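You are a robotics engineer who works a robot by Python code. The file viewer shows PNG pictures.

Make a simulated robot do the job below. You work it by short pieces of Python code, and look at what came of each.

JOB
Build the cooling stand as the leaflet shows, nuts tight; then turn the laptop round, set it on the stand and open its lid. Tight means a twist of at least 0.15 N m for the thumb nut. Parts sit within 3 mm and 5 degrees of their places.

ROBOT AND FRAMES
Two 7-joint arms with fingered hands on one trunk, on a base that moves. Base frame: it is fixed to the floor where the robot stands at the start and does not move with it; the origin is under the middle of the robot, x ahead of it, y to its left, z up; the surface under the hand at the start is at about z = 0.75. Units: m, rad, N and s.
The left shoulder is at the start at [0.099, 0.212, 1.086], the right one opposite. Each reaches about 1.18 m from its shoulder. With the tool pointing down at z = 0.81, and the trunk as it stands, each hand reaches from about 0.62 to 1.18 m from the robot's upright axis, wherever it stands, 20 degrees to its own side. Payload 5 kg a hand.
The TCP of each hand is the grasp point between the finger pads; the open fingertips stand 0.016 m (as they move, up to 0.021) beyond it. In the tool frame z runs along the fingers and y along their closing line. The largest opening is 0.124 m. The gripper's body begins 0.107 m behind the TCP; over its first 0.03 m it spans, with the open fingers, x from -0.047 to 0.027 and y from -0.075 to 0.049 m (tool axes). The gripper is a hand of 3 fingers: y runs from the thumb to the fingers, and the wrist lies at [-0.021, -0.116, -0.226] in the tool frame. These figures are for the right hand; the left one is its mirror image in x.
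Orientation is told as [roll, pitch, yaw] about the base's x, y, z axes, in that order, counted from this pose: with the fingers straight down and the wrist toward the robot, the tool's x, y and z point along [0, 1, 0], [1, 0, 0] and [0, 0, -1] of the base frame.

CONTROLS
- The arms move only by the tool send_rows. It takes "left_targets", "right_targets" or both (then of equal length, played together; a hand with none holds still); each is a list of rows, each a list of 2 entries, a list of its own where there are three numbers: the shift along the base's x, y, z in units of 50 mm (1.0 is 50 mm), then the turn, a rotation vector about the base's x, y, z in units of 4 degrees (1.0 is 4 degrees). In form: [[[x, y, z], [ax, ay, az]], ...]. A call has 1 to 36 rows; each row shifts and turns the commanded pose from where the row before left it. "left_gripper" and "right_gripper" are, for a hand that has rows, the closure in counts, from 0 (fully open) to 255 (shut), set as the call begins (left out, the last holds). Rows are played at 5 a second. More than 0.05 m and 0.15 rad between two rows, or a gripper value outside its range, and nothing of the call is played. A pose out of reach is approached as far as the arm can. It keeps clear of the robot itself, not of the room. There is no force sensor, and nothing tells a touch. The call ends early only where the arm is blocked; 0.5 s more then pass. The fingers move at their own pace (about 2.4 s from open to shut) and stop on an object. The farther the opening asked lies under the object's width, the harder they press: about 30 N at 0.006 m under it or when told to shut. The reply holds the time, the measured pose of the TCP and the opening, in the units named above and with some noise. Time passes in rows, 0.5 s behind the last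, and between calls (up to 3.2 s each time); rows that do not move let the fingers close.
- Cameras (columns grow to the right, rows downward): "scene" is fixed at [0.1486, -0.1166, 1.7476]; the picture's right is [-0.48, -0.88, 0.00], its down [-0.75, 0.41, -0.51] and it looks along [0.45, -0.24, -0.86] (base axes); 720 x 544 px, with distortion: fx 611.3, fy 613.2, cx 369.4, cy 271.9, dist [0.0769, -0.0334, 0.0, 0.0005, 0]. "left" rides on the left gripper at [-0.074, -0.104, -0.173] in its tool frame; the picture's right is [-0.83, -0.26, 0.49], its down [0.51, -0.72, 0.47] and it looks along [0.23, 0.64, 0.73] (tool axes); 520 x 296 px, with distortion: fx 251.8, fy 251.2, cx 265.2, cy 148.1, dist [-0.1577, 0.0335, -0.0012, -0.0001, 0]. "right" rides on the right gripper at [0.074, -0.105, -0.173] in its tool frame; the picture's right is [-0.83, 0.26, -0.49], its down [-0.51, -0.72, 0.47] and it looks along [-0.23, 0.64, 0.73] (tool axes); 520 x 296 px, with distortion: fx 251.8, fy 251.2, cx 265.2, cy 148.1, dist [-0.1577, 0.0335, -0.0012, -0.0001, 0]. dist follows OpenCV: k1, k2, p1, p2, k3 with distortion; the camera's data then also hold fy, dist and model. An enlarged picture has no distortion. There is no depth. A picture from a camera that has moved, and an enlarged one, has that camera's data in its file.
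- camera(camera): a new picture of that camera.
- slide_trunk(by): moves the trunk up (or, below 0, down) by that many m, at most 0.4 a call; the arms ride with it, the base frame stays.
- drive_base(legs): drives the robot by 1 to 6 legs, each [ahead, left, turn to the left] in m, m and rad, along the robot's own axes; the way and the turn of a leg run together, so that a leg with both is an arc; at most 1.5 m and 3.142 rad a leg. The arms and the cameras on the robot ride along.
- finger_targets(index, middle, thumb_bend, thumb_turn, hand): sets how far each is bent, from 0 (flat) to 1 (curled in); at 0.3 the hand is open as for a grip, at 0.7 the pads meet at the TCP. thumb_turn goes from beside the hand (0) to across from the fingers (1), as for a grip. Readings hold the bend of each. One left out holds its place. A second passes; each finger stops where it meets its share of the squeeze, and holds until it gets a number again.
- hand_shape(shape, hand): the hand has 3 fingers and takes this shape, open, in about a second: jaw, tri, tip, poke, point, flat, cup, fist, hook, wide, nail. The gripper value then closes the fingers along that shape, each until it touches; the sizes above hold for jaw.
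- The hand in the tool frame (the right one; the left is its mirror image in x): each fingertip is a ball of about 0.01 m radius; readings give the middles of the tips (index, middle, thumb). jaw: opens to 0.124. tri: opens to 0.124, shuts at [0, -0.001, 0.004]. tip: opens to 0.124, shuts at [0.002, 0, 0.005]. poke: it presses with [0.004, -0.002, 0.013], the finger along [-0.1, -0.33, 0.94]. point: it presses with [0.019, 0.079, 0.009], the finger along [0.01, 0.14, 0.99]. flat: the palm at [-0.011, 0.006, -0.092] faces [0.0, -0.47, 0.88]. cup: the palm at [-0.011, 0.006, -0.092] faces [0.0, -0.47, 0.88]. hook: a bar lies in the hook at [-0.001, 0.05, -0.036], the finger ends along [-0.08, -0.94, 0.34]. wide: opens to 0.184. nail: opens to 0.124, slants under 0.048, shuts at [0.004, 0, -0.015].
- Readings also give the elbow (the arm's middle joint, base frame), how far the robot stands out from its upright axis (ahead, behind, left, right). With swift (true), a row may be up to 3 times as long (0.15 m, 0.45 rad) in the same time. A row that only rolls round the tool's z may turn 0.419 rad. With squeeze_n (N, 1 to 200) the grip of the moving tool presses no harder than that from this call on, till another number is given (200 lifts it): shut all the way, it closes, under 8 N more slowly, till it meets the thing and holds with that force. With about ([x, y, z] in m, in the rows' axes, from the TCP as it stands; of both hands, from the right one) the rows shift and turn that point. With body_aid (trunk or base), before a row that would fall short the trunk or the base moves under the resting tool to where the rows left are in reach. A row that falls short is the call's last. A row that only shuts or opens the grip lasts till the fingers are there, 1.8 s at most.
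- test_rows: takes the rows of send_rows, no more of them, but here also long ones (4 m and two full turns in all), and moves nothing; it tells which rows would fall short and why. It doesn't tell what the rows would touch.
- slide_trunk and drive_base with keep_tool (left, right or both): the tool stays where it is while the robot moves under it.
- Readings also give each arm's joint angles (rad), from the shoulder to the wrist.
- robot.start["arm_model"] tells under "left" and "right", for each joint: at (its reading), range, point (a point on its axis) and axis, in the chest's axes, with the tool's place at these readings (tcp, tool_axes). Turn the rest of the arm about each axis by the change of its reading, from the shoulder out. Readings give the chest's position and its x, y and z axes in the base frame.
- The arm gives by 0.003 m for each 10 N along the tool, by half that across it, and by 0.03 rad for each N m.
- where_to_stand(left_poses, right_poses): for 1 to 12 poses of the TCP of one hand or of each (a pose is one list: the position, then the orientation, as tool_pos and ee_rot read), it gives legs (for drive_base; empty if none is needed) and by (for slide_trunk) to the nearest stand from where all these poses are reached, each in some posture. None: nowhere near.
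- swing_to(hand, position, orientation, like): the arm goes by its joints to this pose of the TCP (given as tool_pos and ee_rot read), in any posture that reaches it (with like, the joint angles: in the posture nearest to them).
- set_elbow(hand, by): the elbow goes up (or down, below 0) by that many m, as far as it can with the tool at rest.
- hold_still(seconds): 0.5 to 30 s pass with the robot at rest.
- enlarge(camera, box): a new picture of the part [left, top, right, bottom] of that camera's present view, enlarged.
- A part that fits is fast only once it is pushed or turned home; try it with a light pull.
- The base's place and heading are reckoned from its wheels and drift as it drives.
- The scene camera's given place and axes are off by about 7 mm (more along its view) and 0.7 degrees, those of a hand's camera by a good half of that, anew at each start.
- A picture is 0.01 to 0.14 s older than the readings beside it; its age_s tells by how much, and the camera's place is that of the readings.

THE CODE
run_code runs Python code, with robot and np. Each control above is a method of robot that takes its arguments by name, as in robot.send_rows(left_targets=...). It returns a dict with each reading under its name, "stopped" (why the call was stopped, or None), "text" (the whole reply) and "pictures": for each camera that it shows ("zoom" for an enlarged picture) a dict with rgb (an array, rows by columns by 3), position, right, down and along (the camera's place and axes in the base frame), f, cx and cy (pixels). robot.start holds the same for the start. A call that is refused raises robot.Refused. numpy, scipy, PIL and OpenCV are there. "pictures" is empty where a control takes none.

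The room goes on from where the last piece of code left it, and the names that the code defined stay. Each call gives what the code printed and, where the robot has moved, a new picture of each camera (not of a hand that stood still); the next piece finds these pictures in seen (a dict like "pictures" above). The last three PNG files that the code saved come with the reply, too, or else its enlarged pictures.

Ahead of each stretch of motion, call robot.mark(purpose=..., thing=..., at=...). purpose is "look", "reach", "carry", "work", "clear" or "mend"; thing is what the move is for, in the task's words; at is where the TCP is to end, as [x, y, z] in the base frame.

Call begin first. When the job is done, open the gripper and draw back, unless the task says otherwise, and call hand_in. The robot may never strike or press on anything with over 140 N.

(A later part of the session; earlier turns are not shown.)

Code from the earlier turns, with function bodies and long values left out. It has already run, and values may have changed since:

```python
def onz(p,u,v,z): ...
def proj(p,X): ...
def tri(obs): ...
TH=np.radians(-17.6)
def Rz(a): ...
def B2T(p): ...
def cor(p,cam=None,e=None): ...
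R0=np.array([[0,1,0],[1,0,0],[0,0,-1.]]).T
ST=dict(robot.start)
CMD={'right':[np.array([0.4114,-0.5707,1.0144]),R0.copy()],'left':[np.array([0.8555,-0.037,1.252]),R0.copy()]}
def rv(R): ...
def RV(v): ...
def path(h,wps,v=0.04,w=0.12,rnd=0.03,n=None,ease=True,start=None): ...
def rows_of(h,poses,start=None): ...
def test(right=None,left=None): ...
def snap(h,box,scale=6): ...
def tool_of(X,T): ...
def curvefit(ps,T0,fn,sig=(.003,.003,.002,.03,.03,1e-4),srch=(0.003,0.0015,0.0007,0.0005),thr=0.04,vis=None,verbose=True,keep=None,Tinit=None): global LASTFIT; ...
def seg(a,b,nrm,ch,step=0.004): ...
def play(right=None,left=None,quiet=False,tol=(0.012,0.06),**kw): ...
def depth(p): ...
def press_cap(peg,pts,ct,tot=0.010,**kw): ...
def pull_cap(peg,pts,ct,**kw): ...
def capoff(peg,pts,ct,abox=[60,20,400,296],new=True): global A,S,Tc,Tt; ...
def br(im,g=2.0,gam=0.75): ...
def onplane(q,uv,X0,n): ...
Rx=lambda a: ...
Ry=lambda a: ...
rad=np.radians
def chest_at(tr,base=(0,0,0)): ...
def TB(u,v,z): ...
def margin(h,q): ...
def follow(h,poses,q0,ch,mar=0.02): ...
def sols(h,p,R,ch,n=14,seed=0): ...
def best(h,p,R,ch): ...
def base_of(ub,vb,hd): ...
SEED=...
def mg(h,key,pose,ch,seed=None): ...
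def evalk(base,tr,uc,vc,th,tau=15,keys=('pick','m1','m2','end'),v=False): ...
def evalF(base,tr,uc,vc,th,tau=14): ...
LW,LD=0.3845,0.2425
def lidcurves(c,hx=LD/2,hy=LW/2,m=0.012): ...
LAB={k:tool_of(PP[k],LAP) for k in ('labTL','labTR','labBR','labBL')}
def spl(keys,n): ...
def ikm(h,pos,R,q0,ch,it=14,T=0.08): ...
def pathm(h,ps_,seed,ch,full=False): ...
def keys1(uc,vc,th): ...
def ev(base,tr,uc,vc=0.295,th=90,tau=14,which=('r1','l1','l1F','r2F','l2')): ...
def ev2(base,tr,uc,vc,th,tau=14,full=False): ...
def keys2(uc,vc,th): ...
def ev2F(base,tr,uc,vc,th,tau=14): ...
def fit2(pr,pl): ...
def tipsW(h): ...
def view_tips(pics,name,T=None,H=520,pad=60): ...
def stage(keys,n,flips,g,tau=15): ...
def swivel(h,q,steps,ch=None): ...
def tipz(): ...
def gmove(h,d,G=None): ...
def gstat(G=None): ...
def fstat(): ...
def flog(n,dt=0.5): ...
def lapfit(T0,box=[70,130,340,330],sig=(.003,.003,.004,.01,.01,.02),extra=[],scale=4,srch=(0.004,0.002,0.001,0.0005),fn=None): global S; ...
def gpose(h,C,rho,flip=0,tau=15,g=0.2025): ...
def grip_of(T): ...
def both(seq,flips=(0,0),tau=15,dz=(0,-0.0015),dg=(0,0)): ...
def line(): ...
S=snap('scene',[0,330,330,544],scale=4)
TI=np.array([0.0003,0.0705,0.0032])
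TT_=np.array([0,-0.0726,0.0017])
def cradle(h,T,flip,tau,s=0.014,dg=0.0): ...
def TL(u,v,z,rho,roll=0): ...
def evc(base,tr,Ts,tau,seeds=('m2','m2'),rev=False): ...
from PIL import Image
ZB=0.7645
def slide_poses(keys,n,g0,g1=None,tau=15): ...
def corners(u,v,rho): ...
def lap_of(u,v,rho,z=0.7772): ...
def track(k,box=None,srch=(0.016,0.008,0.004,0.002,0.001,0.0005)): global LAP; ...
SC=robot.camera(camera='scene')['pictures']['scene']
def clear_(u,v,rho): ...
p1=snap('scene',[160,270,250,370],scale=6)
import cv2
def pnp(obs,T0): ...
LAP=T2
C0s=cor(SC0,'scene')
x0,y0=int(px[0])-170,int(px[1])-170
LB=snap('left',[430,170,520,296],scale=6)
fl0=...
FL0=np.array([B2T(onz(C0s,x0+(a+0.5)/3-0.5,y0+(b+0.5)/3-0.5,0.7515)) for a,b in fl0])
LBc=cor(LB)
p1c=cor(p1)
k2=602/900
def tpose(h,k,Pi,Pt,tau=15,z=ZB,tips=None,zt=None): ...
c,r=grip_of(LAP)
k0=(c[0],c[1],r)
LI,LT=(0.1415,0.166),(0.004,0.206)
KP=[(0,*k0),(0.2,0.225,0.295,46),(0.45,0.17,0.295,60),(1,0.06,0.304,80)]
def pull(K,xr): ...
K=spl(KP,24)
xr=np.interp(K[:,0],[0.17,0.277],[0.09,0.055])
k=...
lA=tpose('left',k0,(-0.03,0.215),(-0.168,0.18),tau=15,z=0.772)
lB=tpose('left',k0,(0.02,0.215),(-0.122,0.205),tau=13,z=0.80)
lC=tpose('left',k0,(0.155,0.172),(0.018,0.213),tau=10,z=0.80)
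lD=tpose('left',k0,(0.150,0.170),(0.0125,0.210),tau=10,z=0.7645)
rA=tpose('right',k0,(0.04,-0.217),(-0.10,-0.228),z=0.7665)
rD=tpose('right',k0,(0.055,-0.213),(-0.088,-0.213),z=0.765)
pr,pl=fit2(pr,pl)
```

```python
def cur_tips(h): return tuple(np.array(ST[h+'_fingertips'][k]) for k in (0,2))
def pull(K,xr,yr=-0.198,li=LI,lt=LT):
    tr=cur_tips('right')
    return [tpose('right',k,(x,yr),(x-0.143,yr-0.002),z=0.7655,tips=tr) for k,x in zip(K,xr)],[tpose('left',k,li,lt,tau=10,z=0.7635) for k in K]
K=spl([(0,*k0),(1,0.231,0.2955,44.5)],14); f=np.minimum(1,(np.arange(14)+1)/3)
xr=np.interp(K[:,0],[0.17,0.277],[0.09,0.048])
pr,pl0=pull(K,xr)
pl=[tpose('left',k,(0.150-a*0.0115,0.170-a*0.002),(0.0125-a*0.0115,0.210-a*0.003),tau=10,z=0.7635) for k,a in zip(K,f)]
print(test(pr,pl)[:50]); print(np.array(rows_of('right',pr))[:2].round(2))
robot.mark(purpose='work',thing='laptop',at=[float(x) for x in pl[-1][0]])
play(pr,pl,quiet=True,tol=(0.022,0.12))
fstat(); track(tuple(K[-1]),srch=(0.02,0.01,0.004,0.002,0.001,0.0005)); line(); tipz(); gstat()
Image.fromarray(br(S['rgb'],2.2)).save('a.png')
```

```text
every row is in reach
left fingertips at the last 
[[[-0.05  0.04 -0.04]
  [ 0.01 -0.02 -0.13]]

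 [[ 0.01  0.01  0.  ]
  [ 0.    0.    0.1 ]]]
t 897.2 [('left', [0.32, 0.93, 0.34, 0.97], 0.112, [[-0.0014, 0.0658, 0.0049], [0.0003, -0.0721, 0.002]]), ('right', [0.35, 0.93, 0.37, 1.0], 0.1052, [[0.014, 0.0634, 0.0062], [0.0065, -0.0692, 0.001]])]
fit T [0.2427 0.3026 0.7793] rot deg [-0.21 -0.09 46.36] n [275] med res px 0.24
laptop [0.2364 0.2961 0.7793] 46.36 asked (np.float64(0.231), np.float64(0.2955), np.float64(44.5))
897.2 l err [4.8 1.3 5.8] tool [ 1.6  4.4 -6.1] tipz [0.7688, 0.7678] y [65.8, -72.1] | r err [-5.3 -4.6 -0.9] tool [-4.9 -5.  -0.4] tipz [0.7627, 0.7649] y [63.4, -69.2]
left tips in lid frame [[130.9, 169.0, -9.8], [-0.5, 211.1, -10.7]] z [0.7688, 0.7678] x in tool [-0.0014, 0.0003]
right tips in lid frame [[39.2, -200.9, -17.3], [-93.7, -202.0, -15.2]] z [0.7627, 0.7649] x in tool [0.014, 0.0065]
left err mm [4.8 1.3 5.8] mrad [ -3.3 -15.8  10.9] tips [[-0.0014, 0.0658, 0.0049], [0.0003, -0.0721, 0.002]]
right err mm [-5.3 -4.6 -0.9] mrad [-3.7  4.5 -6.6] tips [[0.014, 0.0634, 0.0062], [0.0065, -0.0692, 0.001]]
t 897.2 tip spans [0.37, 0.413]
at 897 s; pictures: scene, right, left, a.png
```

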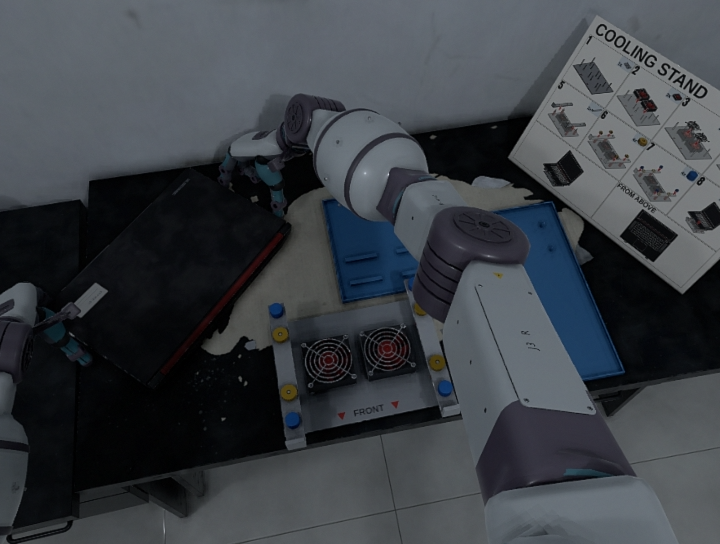

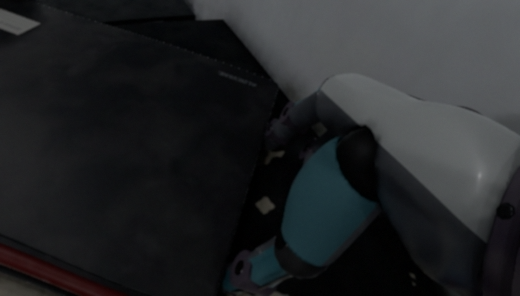

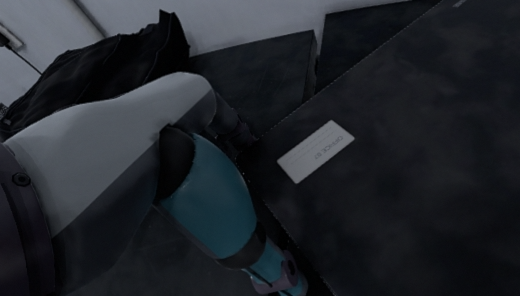

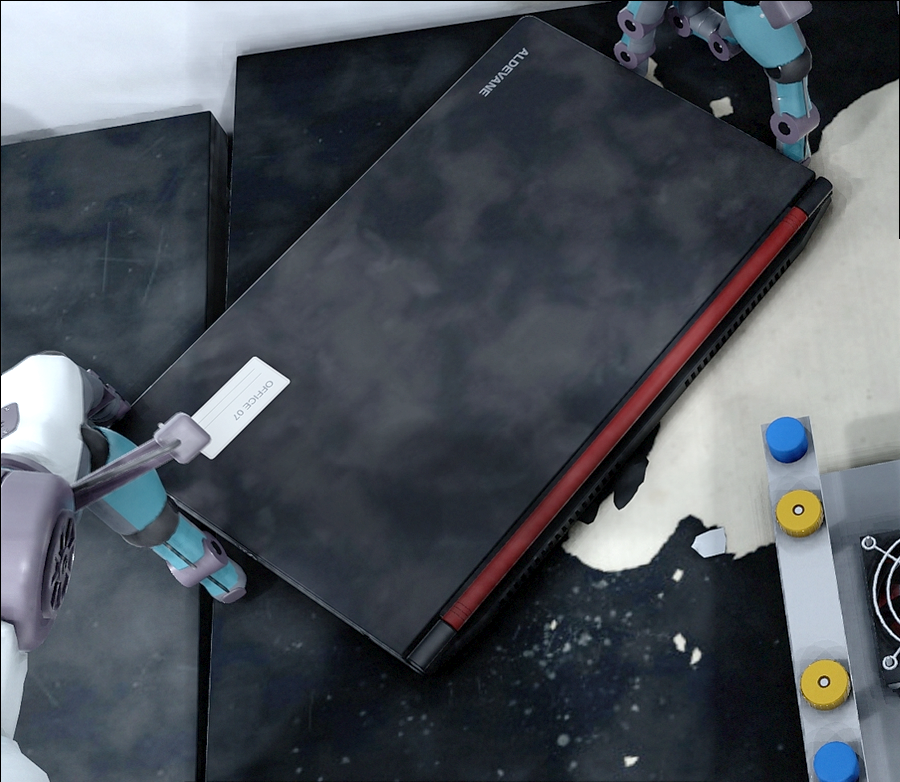

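```python
k1=(0.231,0.2955,44.5)
LI2,LT2=(0.1385,0.168),(0.001,0.207)
KP=[(0,*k1),(0.3,0.165,0.294,61),(0.6,0.095,0.299,76.5),(1,0.01,0.301,87)]
K=spl(KP,32); xr=np.interp(K[:,0],[0.12,0.231],[0.085,0.0617])
for k in K[::3]: print(k.round(3),clear_(k[0]+0.005,k[1],k[2]+1.5))
pr,pl=pull(K,xr,li=LI2,lt=LT2); print(np.array(rows_of('right',pr))[:2].round(2),np.array(rows_of('left',pl))[:2].round(2)); print(test(pr,pl))
K3=spl([(0,0.01,0.301,87),(0.5,-0.04,0.3,90),(1,-0.09,0.3,90)],4); pr3,_=pull(K3,[0.085]*4); print(test(pr+pr3))
```

```text
[ 0.229  0.295 44.951] {'wall': 25, 'tray': 62, 'plate': 75, 'flv': np.float64(0.513)}
[ 0.222  0.295 46.791] {'wall': 31, 'tray': 63, 'plate': 70, 'flv': np.float64(0.511)}
[ 0.209  0.294 50.205] {'wall': 43, 'tray': 66, 'plate': 61, 'flv': np.float64(0.506)}
[ 0.187  0.294 55.734] {'wall': 64, 'tray': 73, 'plate': 49, 'flv': np.float64(0.498)}
[ 0.156  0.294 63.187] {'wall': 98, 'tray': 87, 'plate': 35, 'flv': np.float64(0.484)}
[ 0.118  0.297 72.094] {'wall': 145, 'tray': 111, 'plate': 26, 'flv': np.float64(0.466)}
[ 0.082  0.299 78.583] {'wall': 190, 'tray': 130, 'plate': 23, 'flv': np.float64(0.45)}
[ 0.052  0.3   82.87 ] {'wall': 228, 'tray': 144, 'plate': 24, 'flv': np.float64(0.438)}
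[ 0.031  0.301 85.328] {'wall': 254, 'tray': 152, 'plate': 25, 'flv': np.float64(0.43)}
[ 0.018  0.301 86.444] {'wall': 269, 'tray': 156, 'plate': 26, 'flv': np.float64(0.427)}
[ 0.012  0.301 86.903] {'wall': 277, 'tray': 158, 'plate': 27, 'flv': np.float64(0.425)}
[[[-0.06  0.03  0.02]
  [ 0.08 -0.15 -0.35]]

 [[ 0.    0.03  0.  ]
  [ 0.    0.    0.13]]] [[[-0.06  0.    0.  ]
  [ 0.    0.    0.11]]

 [[-0.07  0.    0.  ]
  [-0.   -0.    0.13]]]
every row is in reach
left fingertips at the last pose, as now bent (base frame): [[0.496, 0.189, 0.764], [0.434, 0.144, 0.821], [0.413, 0.075, 0.765]]
right fingertips at the last pose, as now bent (base frame): [[0.819, 0.011, 0.765], [0.831, -0.069, 0.818], [0.769, -0.112, 0.765]]
every row is in reach
right fingertips at the last pose, as now bent (base frame): [[0.723, 0.051, 0.765], [0.739, -0.028, 0.818], [0.679, -0.074, 0.765]]
at 899 s; pictures: scene, right
```

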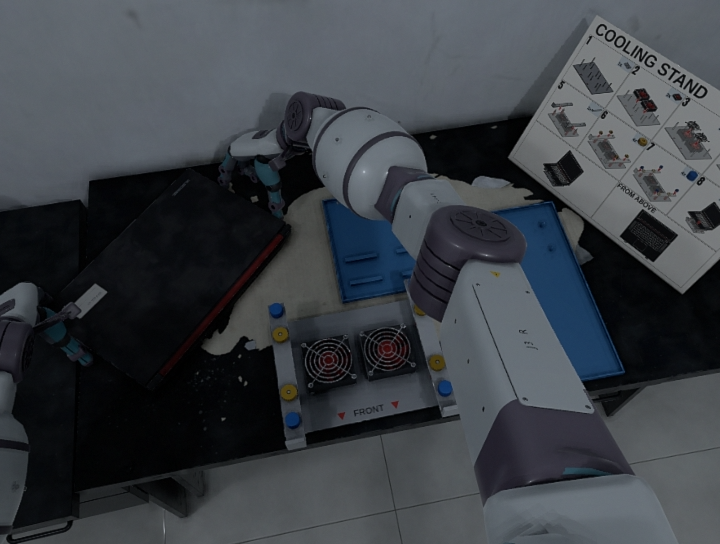

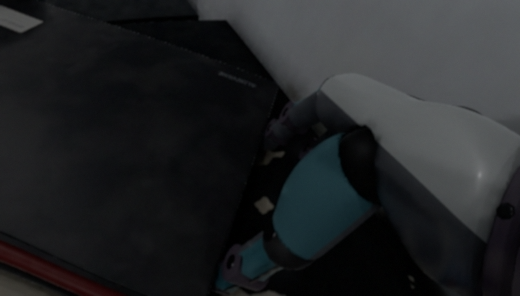

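```python
K=spl([(0,*k1),(0.55,0.165,0.295,61),(1,0.115,0.298,72.5)],20); xr=np.interp(K[:,0],[0.12,0.231],[0.085,0.0617])
pr,pl=pull(K,xr,li=LI2,lt=LT2); print(test(pr,pl)[:50])
robot.mark(purpose='work',thing='laptop',at=[float(x) for x in pl[-1][0]])
play(pr,pl,quiet=True,tol=(0.022,0.12)); k2=tuple(K[-1])
fstat(); track(k2,srch=(0.02,0.01,0.004,0.002,0.001,0.0005)); line(); tipz(); gstat()
c,r=grip_of(LAP); print(clear_(c[0],c[1],r))
Image.fromarray(br(S['rgb'],2.2)).save('a.png')
```

```text
every row is in reach
left fingertips at the last 
t 905.9 [('left', [0.29, 0.93, 0.34, 0.97], 0.116, [[0.0001, 0.0711, 0.0025], [-0.0006, -0.0722, 0.0017]]), ('right', [0.25, 0.93, 0.33, 1.0], 0.1191, [[0.0158, 0.0796, -0.0005], [-0.0004, -0.068, 0.0016]])]
fit T [0.1238 0.3006 0.7778] rot deg [-0.11 -0.08 74.86] n [170] med res px 0.25
laptop [0.1215 0.2919 0.7778] 74.86 asked (np.float64(0.115), np.float64(0.298), np.float64(72.5))
905.9 l err [ 6.  -1.1  6.8] tool [-0.4  6.3 -6.6] tipz [0.7728, 0.7685] y [71.1, -72.2] | r err [-5.3 -3.3  2.1] tool [-3.1 -5.  -3.1] tipz [0.7744, 0.7656] y [79.6, -68.0]
left tips in lid frame [[147.6, 170.1, -4.6], [10.6, 212.0, -8.8]] z [0.7728, 0.7685] x in tool [0.0001, -0.0006]
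right tips in lid frame [[82.6, -198.1, -3.8], [-65.6, -199.9, -12.6]] z [0.7744, 0.7656] x in tool [0.0158, -0.0004]
left err mm [ 6.  -1.1  6.8] mrad [-11.2 -23.8  13.1] tips [[0.0001, 0.0711, 0.0025], [-0.0006, -0.0722, 0.0017]]
right err mm [-5.3 -3.3  2.1] mrad [-4.1  5.6  1.3] tips [[0.0158, 0.0796, -0.0005], [-0.0004, -0.068, 0.0016]]
t 905.9 tip spans [0.3683, 0.4119]
{'wall': 148, 'tray': 108, 'plate': 21, 'flv': np.float64(0.457)}
at 906 s; pictures: scene, right, left, a.png
```

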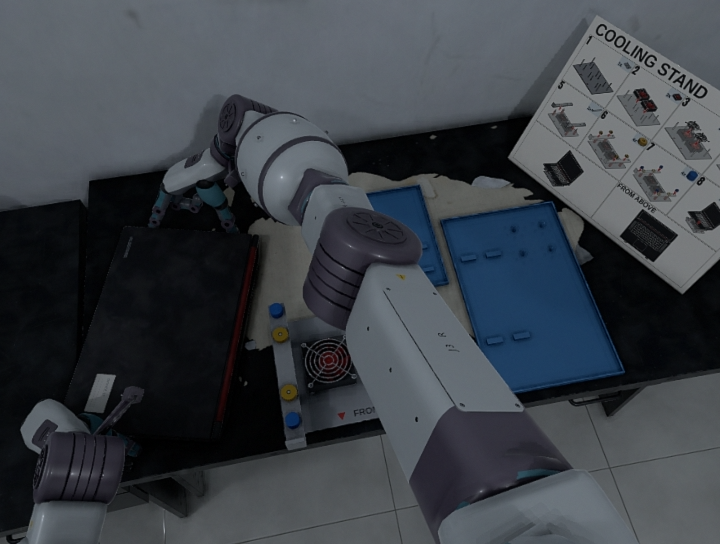

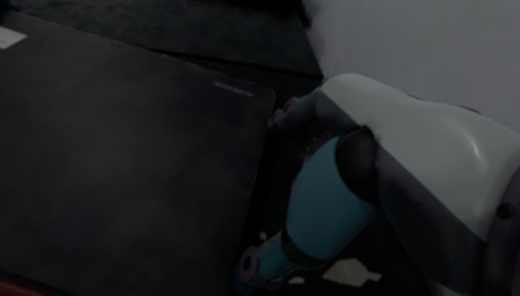

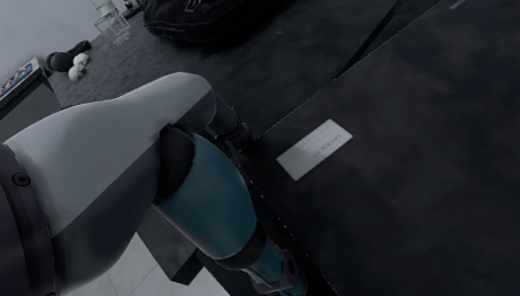

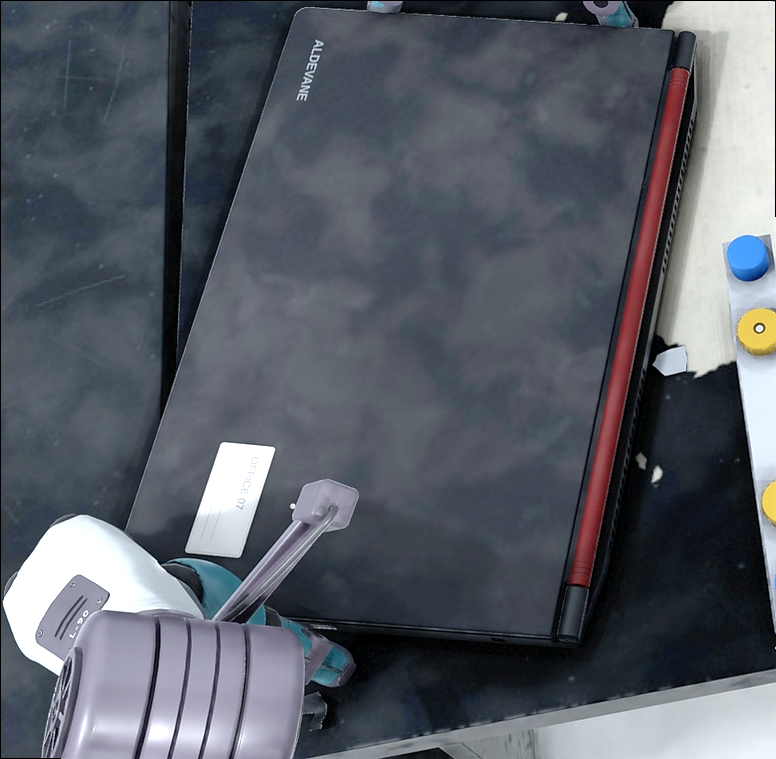

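```python
def overlay(Sx,T,name='a.png',g=2.4):
    im=br(Sx['rgb'],g).copy(); C=cor(Sx)
    Ls=[[(a*LD/2,b*LW/2,0) for a,b in ((1,1),(1,-1),(-1,-1),(-1,1))],[LAB[k] for k in ('labTL','labTR','labBR','labBL')]]
    for L in Ls:
        P=proj(C,[T[0]+T[1]@np.array(X) for X in L]); cv2.polylines(im,[np.round(P*8).astype(np.int32)],True,(0,255,0),1,cv2.LINE_AA,3)
    if name: Image.fromarray(im).save(name)
    return im
overlay(S,LAP,'a.png')
LA=snap('left',[130,60,400,296],scale=3); overlay(LA,LAP,'b.png',3)
RA=snap('right',[130,60,400,296],scale=3); overlay(RA,LAP,'c.png',3)
```

```text
at 909 s; pictures: a.png, b.png, c.png
```

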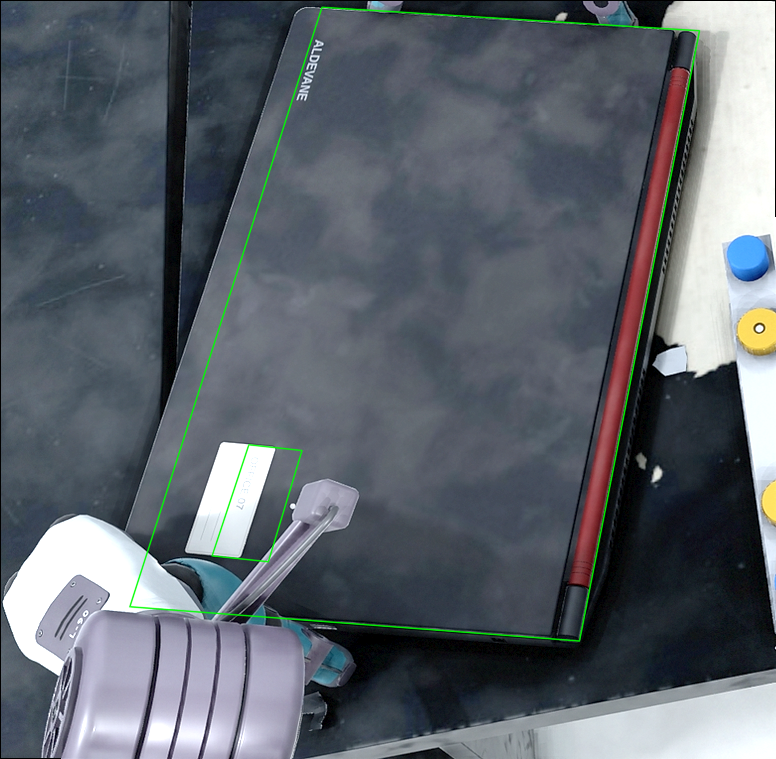

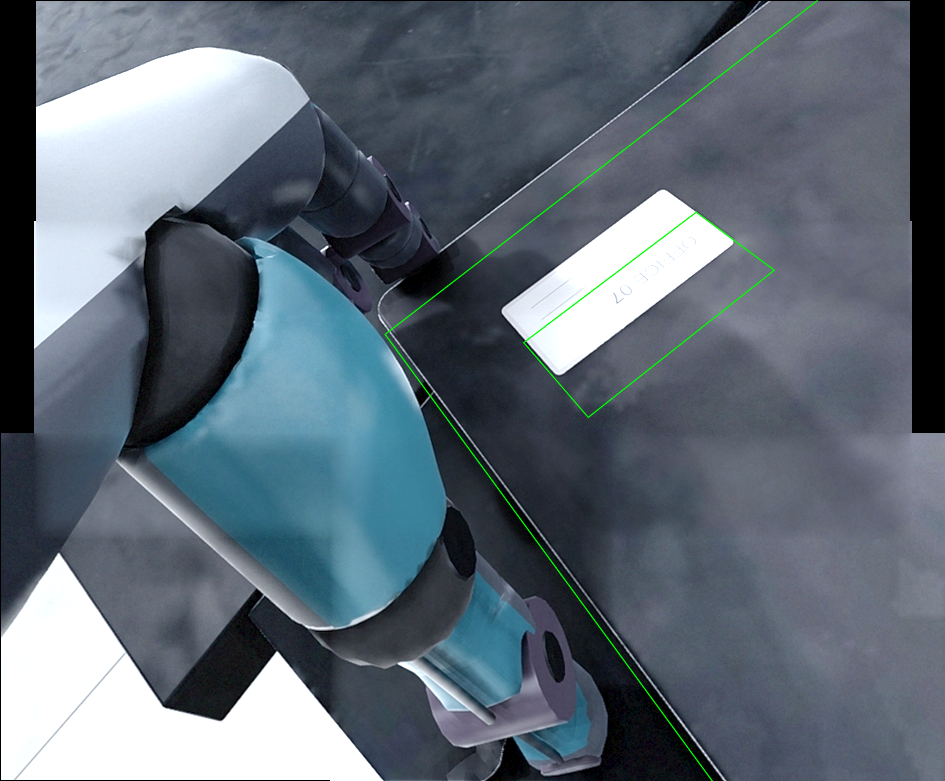

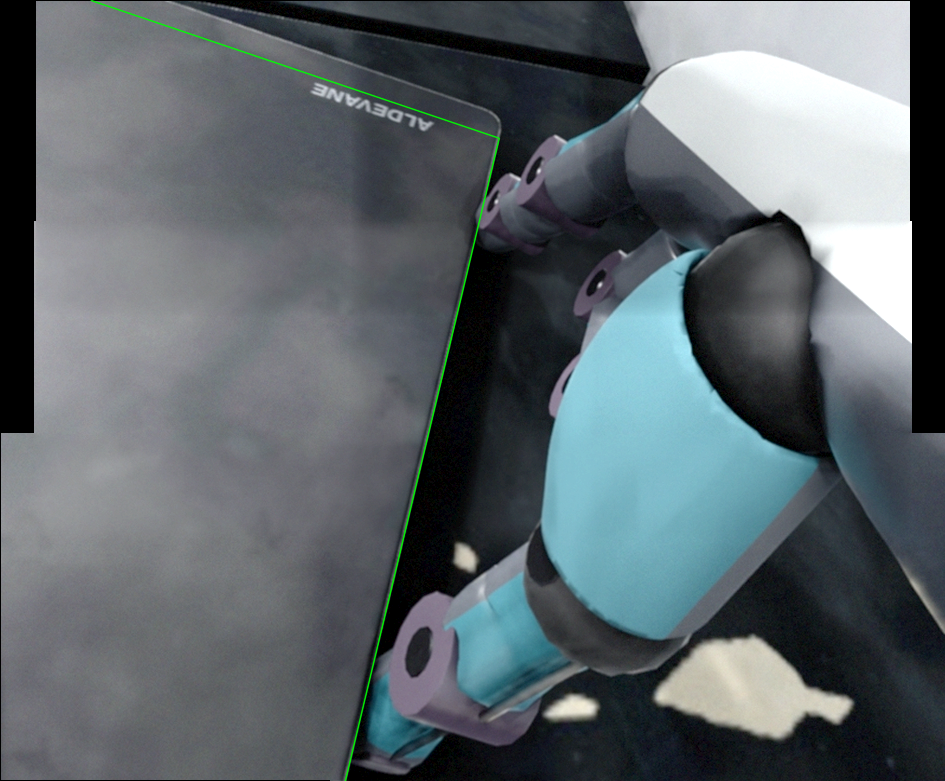

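```python
LABP=[LAB[k] for k in ('labTL','labTR','labBR','labBL')]; LABC=np.mean(LABP,0)
def lidlab(c):
    o=lidcurves(c)
    for a,b in zip(LABP,LABP[1:]+LABP[:1]):
        d=(b-a)/np.linalg.norm(b-a); n=np.array([d[1],-d[0],0]); n*=np.sign(n@((a+b)/2-LABC)); o.append(seg(tuple(a+0.003*d),tuple(b-0.003*d),tuple(n),'|log'))
    return o
from scipy import ndimage as ndi
def label_shift(Sx,T):
    C=cor(Sx); c=proj(C,T[0]+T[1]@LABC); sc=C['f']/np.linalg.norm(T[0]-C['position'])
    g=Sx['rgb'].mean(2); r=int(0.07*sc); x0,y0=max(0,int(c[0])-r),max(0,int(c[1])-r); w=g[y0:y0+2*r,x0:x0+2*r]
    if w.size==0: return T
    m,n=ndi.label(ndi.binary_opening(w>0.62*np.percentile(w,97),iterations=2)); best=None
    for i in range(1,n+1):
        ys,xs=np.nonzero(m==i); P=np.array([tool_of(onz(C,x+x0,y+y0,(T[0]+T[1]@LABC)[2]),T) for x,y in zip(xs[::23],ys[::23])])
        if len(P)<20: continue
        ext=np.ptp(P[:,:2],axis=0)
        if abs(ext[0]-0.032)<0.008 and abs(ext[1]-0.064)<0.008: best=(P.max(0)+P.min(0))/2-LABC
    if best is None: print('no label'); return T
    return (T[0]+T[1]@[best[0],best[1],0],T[1])
def track(k,T0=None,sig=(.01,.01,.001,.003,.003,.1),srch=(0.004,0.002,0.001,0.0005),scale=3):
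    global LAP,S
    T0=T0 or lap_of(*k); P=np.array([proj(cor(SC,'scene'),T0[0]+T0[1]@[a*0.17,b*0.23,0]) for a in (-1,1) for b in (-1,1)])
    bx=[int(max(0,P[:,0].min())),int(max(0,P[:,1].min())),int(min(720,P[:,0].max())),int(min(544,P[:,1].max()))]
    S=snap('scene',bx,scale=scale); T0=label_shift(S,T0)
    LAP=curvefit([S],T0,lidlab,sig=sig,thr=0.02,srch=srch); c,r=grip_of(LAP); print('laptop',c.round(4),round(r,2)); overlay(S,LAP,'a.png'); return LAP
track((0.1255,0.307,74.9)); tipz()
K=spl([(0,*k2),(0.55,0.055,0.293,82.5),(1,0.0,0.291,87)],18); f=np.minimum(1,(np.arange(18)+1)/4)
tr=cur_tips('right')
pr=[tpose('right',k,(0.092,-0.198+0.003*a),(0.092-0.143,-0.200),z=0.7715-a*0.008,zt=0.7645,tips=tr) for k,a in zip(K,f)]
pl=[tpose('left',k,LI2,LT2,tau=10,z=0.7635-a*0.004,zt=0.7635) for k,a in zip(K,f)]
print(np.array(rows_of('right',pr))[:3].round(2),np.array(rows_of('left',pl))[:2].round(2)); print(test(pr,pl))
```

```text
fit T [0.1285 0.3165 0.7771] rot deg [-0.1  -0.12 74.92] n [305] med res px 0.25
laptop [0.1261 0.3078 0.7771] 74.92
left tips in lid frame [[131.1, 170.3, -4.0], [-5.8, 212.4, -8.1]] z [0.7728, 0.7685] x in tool [0.0001, -0.0006]
right tips in lid frame [[65.8, -197.9, -3.2], [-82.4, -199.4, -12.0]] z [0.7744, 0.7656] x in tool [0.0158, -0.0004]
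[[[-0.19 -0.08 -0.02]
  [-0.33  0.31 -0.37]]

 [[-0.03  0.04 -0.02]
  [-0.17  0.1   0.18]]

 [[-0.04  0.05 -0.02]
  [-0.17  0.09  0.23]]] [[[-0.05 -0.01 -0.01]
  [-0.06  0.08  0.08]]

 [[-0.06 -0.01 -0.01]
  [-0.06  0.08  0.11]]]
every row is in reach
left fingertips at the last pose, as now bent (base frame): [[0.486, 0.187, 0.762], [0.422, 0.139, 0.819], [0.401, 0.069, 0.765]]
right fingertips at the last pose, as now bent (base frame): [[0.807, 0.012, 0.761], [0.812, -0.079, 0.814], [0.759, -0.13, 0.765]]
at 912 s; pictures: scene, right, a.png
```

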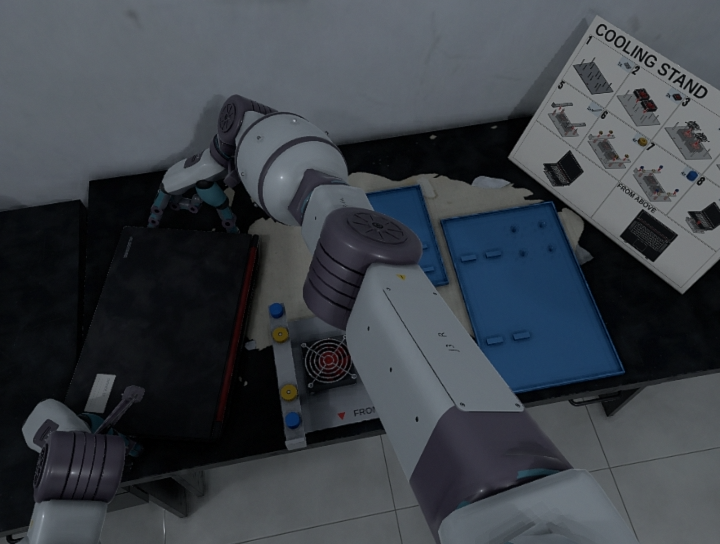

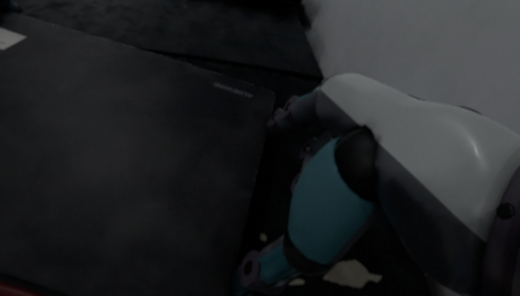

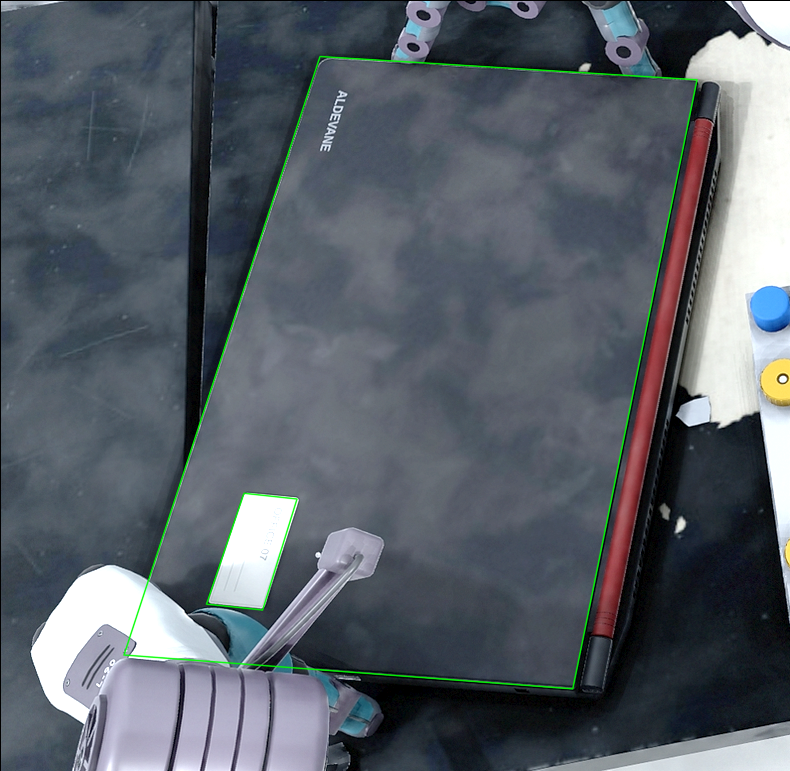

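```python
def blend(h,ps,p_at0,n=4):
    """remove the step between the commanded pose and the path's own start"""
    dp=CMD[h][0]-p_at0[0]; dr=rv(CMD[h][1]@p_at0[1].T)
    return [(p+max(0,1-(i+1)/n)*dp,RV(max(0,1-(i+1)/n)*dr)@R) for i,(p,R) in enumerate(ps)]
fr=lambda k: tpose('right',k,(0.096,-0.196),(0.096-0.143,-0.200),z=0.766,zt=0.7645,tips=tr)
fl_=lambda k: tpose('left',k,LI2,LT2,tau=10,z=0.760,zt=0.7635)
pr=blend('right',[fr(k) for k in K],fr(k2),5); pl=blend('left',[fl_(k) for k in K],fl_(k2),5)
print(test(pr,pl)[:40])
robot.mark(purpose='work',thing='laptop',at=[float(x) for x in pr[-1][0]])
play(pr,pl,quiet=True,tol=(0.022,0.12)); k3=tuple(K[-1])
fstat(); track((k3[0]+0.008,k3[1]+0.009,k3[2]+2)); line(); tipz(); gstat()
c,r=grip_of(LAP); print(clear_(c[0],c[1],r))
```

```text
every row is in reach
left fingertips at
t 918.0 [('left', [0.29, 0.93, 0.34, 0.98], 0.116, [[0.0001, 0.0711, 0.0025], [0.0017, -0.0714, 0.0018]]), ('right', [0.29, 0.93, 0.35, 0.96], 0.1091, [[0.0157, 0.0745, 0.0022], [0.0084, -0.0691, 0.0032]])]
no label
fit T [0.0075 0.3051 0.776 ] rot deg [-0.19  0.04 89.43] n [203] med res px 0.26
laptop [0.0074 0.2961 0.776 ] 89.43
918.0 l err [0.1 0.5 2.8] tool [ 0.  -0.1 -2.8] tipz [0.7636, 0.7656] y [71.1, -71.4] | r err [-3.4 -3.5  2.8] tool [-3.  -3.1 -3.6] tipz [0.7659, 0.7685] y [74.5, -69.1]
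left tips in lid frame [[132.3, 170.3, -11.7], [-2.8, 215.8, -10.0]] z [0.7636, 0.7656] x in tool [0.0001, 0.0017]
right tips in lid frame [[64.9, -193.4, -10.3], [-78.7, -186.3, -8.0]] z [0.7659, 0.7685] x in tool [0.0157, 0.0084]
left err mm [0.1 0.5 2.8] mrad [-0.7 -3.5  2.1] tips [[0.0001, 0.0711, 0.0025], [0.0017, -0.0714, 0.0018]]
right err mm [-3.4 -3.5  2.8] mrad [-1.6  6.3 19.5] tips [[0.0157, 0.0745, 0.0022], [0.0084, -0.0691, 0.0032]]
t 918.0 tip spans [0.3637, 0.402]
{'wall': 288, 'tray': 156, 'plate': 23, 'flv': np.float64(0.417)}
at 918 s; pictures: scene, right, left, a.png
```

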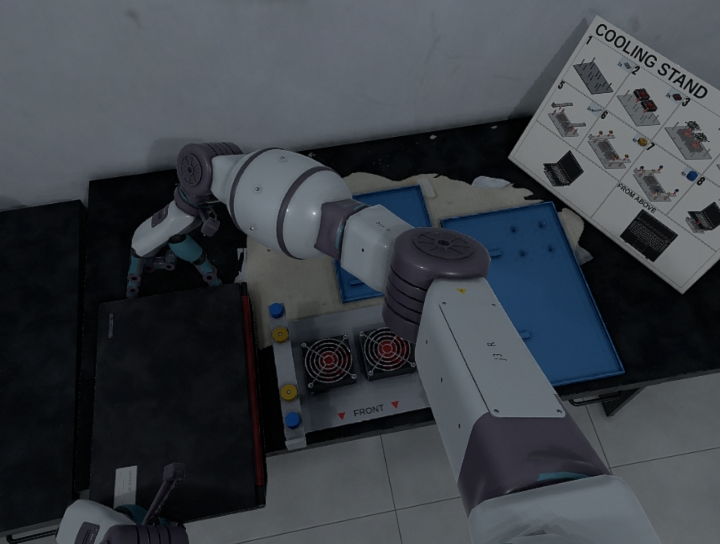

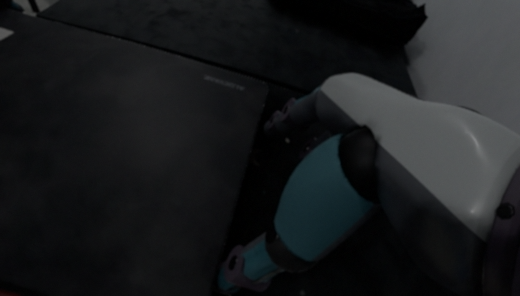

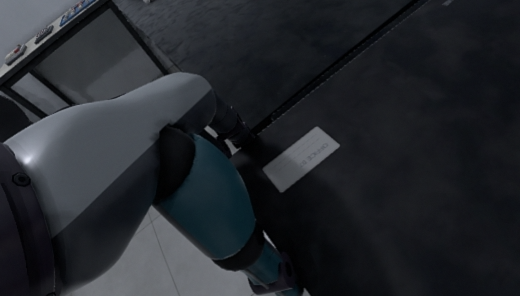

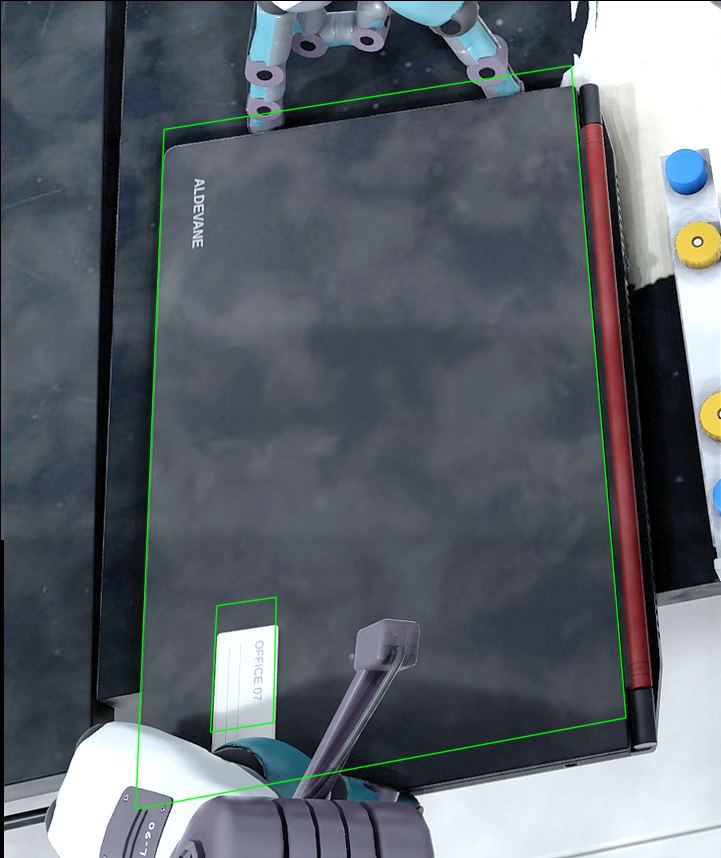

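```python
track((-0.007,0.296,89.4)); tipz()
print(SEED)
for h in ('left','right'): print([np.round(j['range'],2).tolist() for j in robot.start['arm_model'][h]['joints']] if 'joints' in robot.start['arm_model'][h] else robot.start['arm_model'][h])
import os,time; print(os.cpu_count())
```

```text
no label
fit T [-0.0106  0.3052  0.7763] rot deg [-0.39 -0.15 89.28] n [284] med res px 0.25
laptop [-0.0107  0.2962  0.7763] 89.28
left tips in lid frame [[131.9, 152.6, -11.4], [-3.2, 197.7, -9.5]] z [0.7636, 0.7656] x in tool [0.0001, 0.0017]
right tips in lid frame [[65.5, -211.2, -11.5], [-78.1, -204.5, -9.2]] z [0.7659, 0.7685] x in tool [0.0157, 0.0084]
{('right', 'pick'): [1.6, 1.0, -1.5, 1.5, 1.1, -0.6, 0.9], ('left', 'pick'): [1.7, 0.6, -1.6, 1.3, 1.1, -0.7, 0.9], ('right', 'm1'): [1.9, 0.4, -1.3, 0.9, 1.9, -1.4, -0.8], ('left', 'm1'): [2.0, 0.3, -2.2, 2.2, 1.0, -1.8, -2.8], ('right', 'm2'): [0.9, 0.6, -0.9, 2.3, 0.5, -1.3, -0.2], ('left', 'm2'): [1.9, 0.4, -1.3, 0.9, 1.9, -1.4, -0.8], ('right', 'end'): [1.9, 1.5, -1.8, 1.9, 2.1, -1.6, -2.6], ('left', 'end'): [1.6, 0.7, -1.5, 2.2, 0.6, -1.2, 1.5], ('left', 'pickF'): [1.7, 0.6, -1.6, 0.9, 1.9, -1.5, -2.6], ('left', 'm1F'): [0.9, 0.6, -0.9, 2.3, 0.5, -1.3, -0.2], ('right', 'm2N'): [1.3, 0.6, -1.7, 2.1, 0.5, -1.8, 2.6]}
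{'at': [1.72264, -0.00454, -0.48956, 1.59488, 0.21956, -1.98741, 0.54], 'range': [[-1.15192, 2.96706], [-0.40143, 2.56563], [-2.56563, 2.56563], [0.03491, 2.51327], [-2.86234, 2.86234], [-2.00713, 2.00713], [-3.00197, 3.00197]], 'point': [[0.02, 0.1279, 0.0], [0.02, 0.2117, 0.0], [0.1619, 0.2111, 0.0217], [0.488, 0.1927, 0.1037], [0.5009, 0.1257, 0.2325], [0.453, -0.0155, 0.4932], [0.5056, -0.0155, 0.4773]], 'axis': [[0.0, -1.0, 0.0], [-0.1512, 0.0, 0.9885], [-0.9885, 0.0045, -0.1512], [0.0672, -0.8825, -0.4655], [0.1594, 0.47, -0.8681], [-0.149, -0.8578, -0.4918], [-0.9569, -0.0002, 0.2903]], 'slides': [False, False, False, False, False, False, False], 'tcp': [0.6795, -0.0368, 0.3793], 'tool_axes': [[-0.0003, 1.0, -0.0001], [0.8077, 0.0003, 0.5896], [0.5896, 0.0, -0.8077]]}
{'at': [0.14207, 1.06535, 1.31004, 2.26875, 1.49156, -1.79874, 0.21101], 'range': [[-1.15192, 2.96706], [-0.40143, 2.56563], [-2.56563, 2.56563], [0.03491, 2.51327], [-2.86234, 2.86234], [-2.00713, 2.00713], [-3.00197, 3.00197]], 'point': [[0.02, -0.128, 0.0], [0.02, -0.2117, 0.0], [0.0298, -0.3373, -0.0688], [0.0577, -0.6471, -0.1979], [0.0711, -0.6532, -0.0529], [0.0891, -0.5919, 0.2405], [0.1417, -0.5919, 0.2246]], 'axis': [[0.0, -1.0, 0.0], [-0.9899, 0.0, -0.1416], [0.0686, -0.875, -0.4793], [-0.9884, -0.1248, 0.0865], [0.0597, 0.204, 0.9772], [0.0609, -0.9778, 0.2004], [0.9571, 0.0002, -0.2898]], 'slides': [False, False, False, False, False, False, False], 'tcp': [0.3156, -0.5705, 0.1268], 'tool_axes': [[-0.0002, 1.0, 0.0001], [0.8074, 0.0001, 0.59], [0.59, 0.0002, -0.8074]]}
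2
at 919 s; pictures: a.png
```

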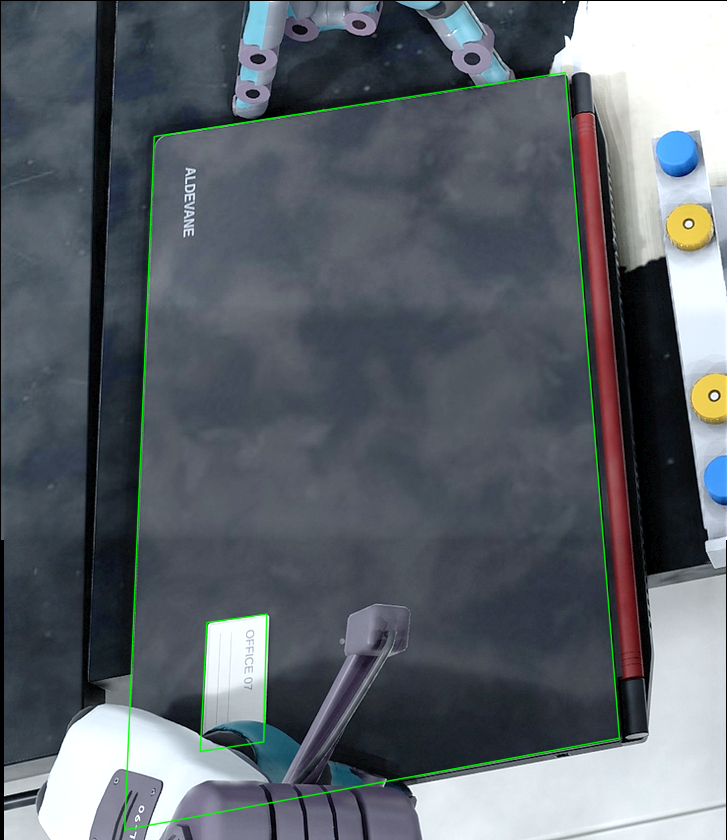

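```python
ZM=0.765; UE=-0.120
def pinch(h,T,psi,phi=0,x=0.0,d=0.035,dz=0.0,back=0.0):
    s=1 if h=='right' else -1; a=rad(-90*s+psi); f=rad(phi)
    z=np.array([np.cos(a)*np.cos(f),np.sin(a)*np.cos(f),-np.sin(f)]); y=np.array([-np.cos(a)*np.sin(f),-np.sin(a)*np.sin(f),-np.cos(f)])
    R=T[1]@np.column_stack([np.cross(y,z),y,z])
    return T[0]+T[1]@[x,s*(LW/2-d),dz]-T[1]@np.array([np.cos(a),np.sin(a),0])*back,R
def tilt(T,deg):
    E=TB(UE,0,0.751); Rr=RV(rad(deg)*(Rz(TH)@[0,-1,0])); return (E+Rr@(T[0]-E),Rr@T[1])
T0_=TL(-0.085,0.296,ZM,89.5); T1_=tilt(T0_,18); print(B2T(pinch('left',T1_,0)[0]),B2T(pinch('right',T1_,0)[0]))
TS=[T1_,TL(-0.11,0.29,0.89,92),TL(-0.10,0.23,0.90,115),TL(-0.07,0.14,0.90,140),TL(-0.03,0.06,0.90,163),TL(0.0,0.0,0.88,181),TL(0,0,0.838,181)]
SEEDS=[[0.5,0.3,-0.3,1.6,0,0.5,0],[0.5,0.3,-0.3,1.6,0,-0.8,0],[0.9,0.8,-1.0,1.6,1.3,-0.8,-1.0],[0.6,0.5,-0.5,1.6,-1.2,-0.8,1.2]]
def best(h,ps,ch,seeds=SEEDS):
    o=[pathm(h,ps,s_,ch,True) for s_ in seeds]; return max(o,key=lambda a:a[0])
t0=time.time()
ch=chest_at(0.1,base_of(-0.75,0.5,-35))
for h,psis in (('right',(-50,-30,0)),('left',(0,30,55))):
    for psi in psis:
        b=best(h,[pinch(h,T,psi,10) for T in ([T0_] if h=='right' else [])+TS],ch); print(h,psi,b[:2],b[2][0].round(2),b[2][-1].round(2))
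print(time.time()-t0)
```

```text
[0.0585 0.2946 0.8237] [-0.2406  0.2974  0.7265]
right -50 (-1.35, 7) [ 0.5  -0.15 -0.94  1.99 -0.78 -1.73 -2.22] [ 1.66  0.44 -1.11  0.79  1.82 -1.18 -4.35]
right -30 (-1.76, 7) [ 0.51  0.02 -0.95  2.14 -0.52 -1.61 -2.42] [ 1.78  0.36 -1.32  0.55  2.08 -1.4  -4.76]
right 0 (-0.62, 4) [ 0.17 -0.24 -0.5   2.26 -0.15 -1.35  2.82] [ 1.9   0.09 -1.1   0.01  1.67 -1.86  0.93]
left 0 (0.11, 7) [ 1.91  0.68 -1.68  0.96  1.92 -1.63  0.87] [ 2.31  0.82 -2.37  1.78  1.93 -0.2   2.79]
left 30 (-1.14, 7) [ 1.8   0.92 -1.53  1.26  1.98 -1.32  1.3 ] [ 1.84  0.91 -1.74  1.95  0.68 -0.78  4.14]
left 55 (-1.65, 7) [ 1.27  0.98 -0.82  1.51  1.65 -1.21  1.75] [ 1.85  0.76 -1.76  1.95  0.53 -1.18  4.65]
0.774916410446167
at 919 s; pictures: none, as the robot has not moved
```

```python
def wrapq(q): 
    q=q.copy(); q[[4,6]]=(q[[4,6]]+np.pi)%(2*np.pi)-np.pi; return q
def flipw(q): q=q.copy(); q[4]+=np.pi; q[5]*=-1; q[6]+=np.pi; return wrapq(q)
def cands(h,p,ch,seeds=([0.6,0.3,-0.3,1.6,0,-0.8,0],[1.3,0.9,-1.3,1.5,1.3,-0.8,0])):
    out=[]
    for s_ in seeds:
        q,e=ikm(h,*p,s_,ch,it=14)
        for qq in (wrapq(q),flipw(q)):
            q2,e=ikm(h,*p,qq,ch,it=14)
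            if e<2e-3 and all(np.abs(q2-o).max()>0.3 for o in out): out.append(q2)
    return out
def best(h,ps,ch,m=None):
    m=len(ps)//2 if m is None else m; res=[(-9,0,None)]
    for q in cands(h,ps[m],ch):
        a=pathm(h,ps[m:],q,ch,True); b=pathm(h,ps[:m+1][::-1],q,ch,True); w=min(a,b,key=lambda t:t[0]); res.append((w[0],w[1],np.vstack([b[2][::-1],a[2][1:]])))
    return max(res,key=lambda t:t[0])
t0=time.time()
for h,psis in (('right',(-50,-30,0)),('left',(0,30,55))):
    for psi in psis:
        b=best(h,[pinch(h,T,psi,10) for T in ([T0_] if h=='right' else [])+TS],ch); print(h,psi,b[:2],*( [b[2][0].round(2),b[2][-1].round(2)] if b[2] is not None else []))
print(time.time()-t0)
```

```text
right -50 (0.05, 6) [ 1.97 -0.1  -2.15  1.99 -2.35  1.71  2.55] [ 1.77  0.47 -1.42  0.79 -1.05  1.08 -1.26]
right -30 (-0.25, 4) [-0.05 -0.57 -0.58  2.14 -0.77 -1.07  3.17] [ 1.93  0.06 -0.51 -0.21  1.23 -1.52  1.17]
right 0 (-0.66, 5) [ 1.32  0.51 -1.61  2.26 -3.    1.35  1.17] [ 1.89  0.08 -1.54  0.01 -0.95  1.87 -2.19]
left 0 (0.22, 6) [ 2.05  0.65 -1.99  0.96 -1.    1.52 -2.33] [ 1.87  0.97 -1.75  1.78 -1.61  0.53 -0.2 ]
left 30 (0.41, 5) [ 1.94  0.91 -1.76  1.26 -1.03  1.23 -1.89] [ 1.55  0.91 -1.37  1.95 -2.45  0.9   0.8 ]
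left 55 (0.28, 5) [ 1.55  1.07 -1.26  1.51 -1.3   1.03 -1.43] [ 2.07  0.7  -2.04  1.95 -2.58  1.08  1.69]
1.3903906345367432
at 919 s; pictures: none, as the robot has not moved
```

```python
t0=time.time(); RES=[]
for ub,vb in [(-0.6,0.45),(-0.6,0.6),(-0.7,0.3),(-0.7,0.45),(-0.7,0.6),(-0.8,0.15),(-0.8,0.3),(-0.8,0.45)]:
    for hd in (0,-20,-40):
        for tr in (0.0,0.22):
            ch=chest_at(tr,base_of(ub,vb,hd))
            r_=max([(best('right',[pinch('right',T,psi,10) for T in [T0_]+TS],ch),psi) for psi in (-50,-25)],key=lambda a:a[0][0])
            if r_[0][0]<0.1: continue
            l_=max([(best('left',[pinch('left',T,psi,10) for T in TS],ch),psi) for psi in (10,40)],key=lambda a:a[0][0])
            RES.append((min(r_[0][0],l_[0][0]),ub,vb,hd,tr,r_,l_))
RES.sort(key=lambda a:-a[0])
for m,ub,vb,hd,tr,r_,l_ in RES[:12]: print(m,ub,vb,hd,tr,'R',r_[1],r_[0][:2],r_[0][2][0].round(1),r_[0][2][-1].round(1),'L',l_[1],l_[0][:2],l_[0][2][0].round(1),l_[0][2][-1].round(1))
print(time.time()-t0)
```

```text
0.12 -0.8 0.45 -40 0.0 R -50 (0.12, 2) [ 2.2 -0.3 -1.9  1.9 -2.2  1.8  2.4] [ 2.   0.3 -1.4  0.9 -1.1  1.1 -1.1] L 40 (0.38, 4) [ 2.2  1.2 -1.7  1.4 -1.   1.3 -1.8] [ 2.1  1.2 -1.7  2.1 -2.4  1.   1.1]
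19.461218118667603
at 919 s; pictures: none, as the robot has not moved
```

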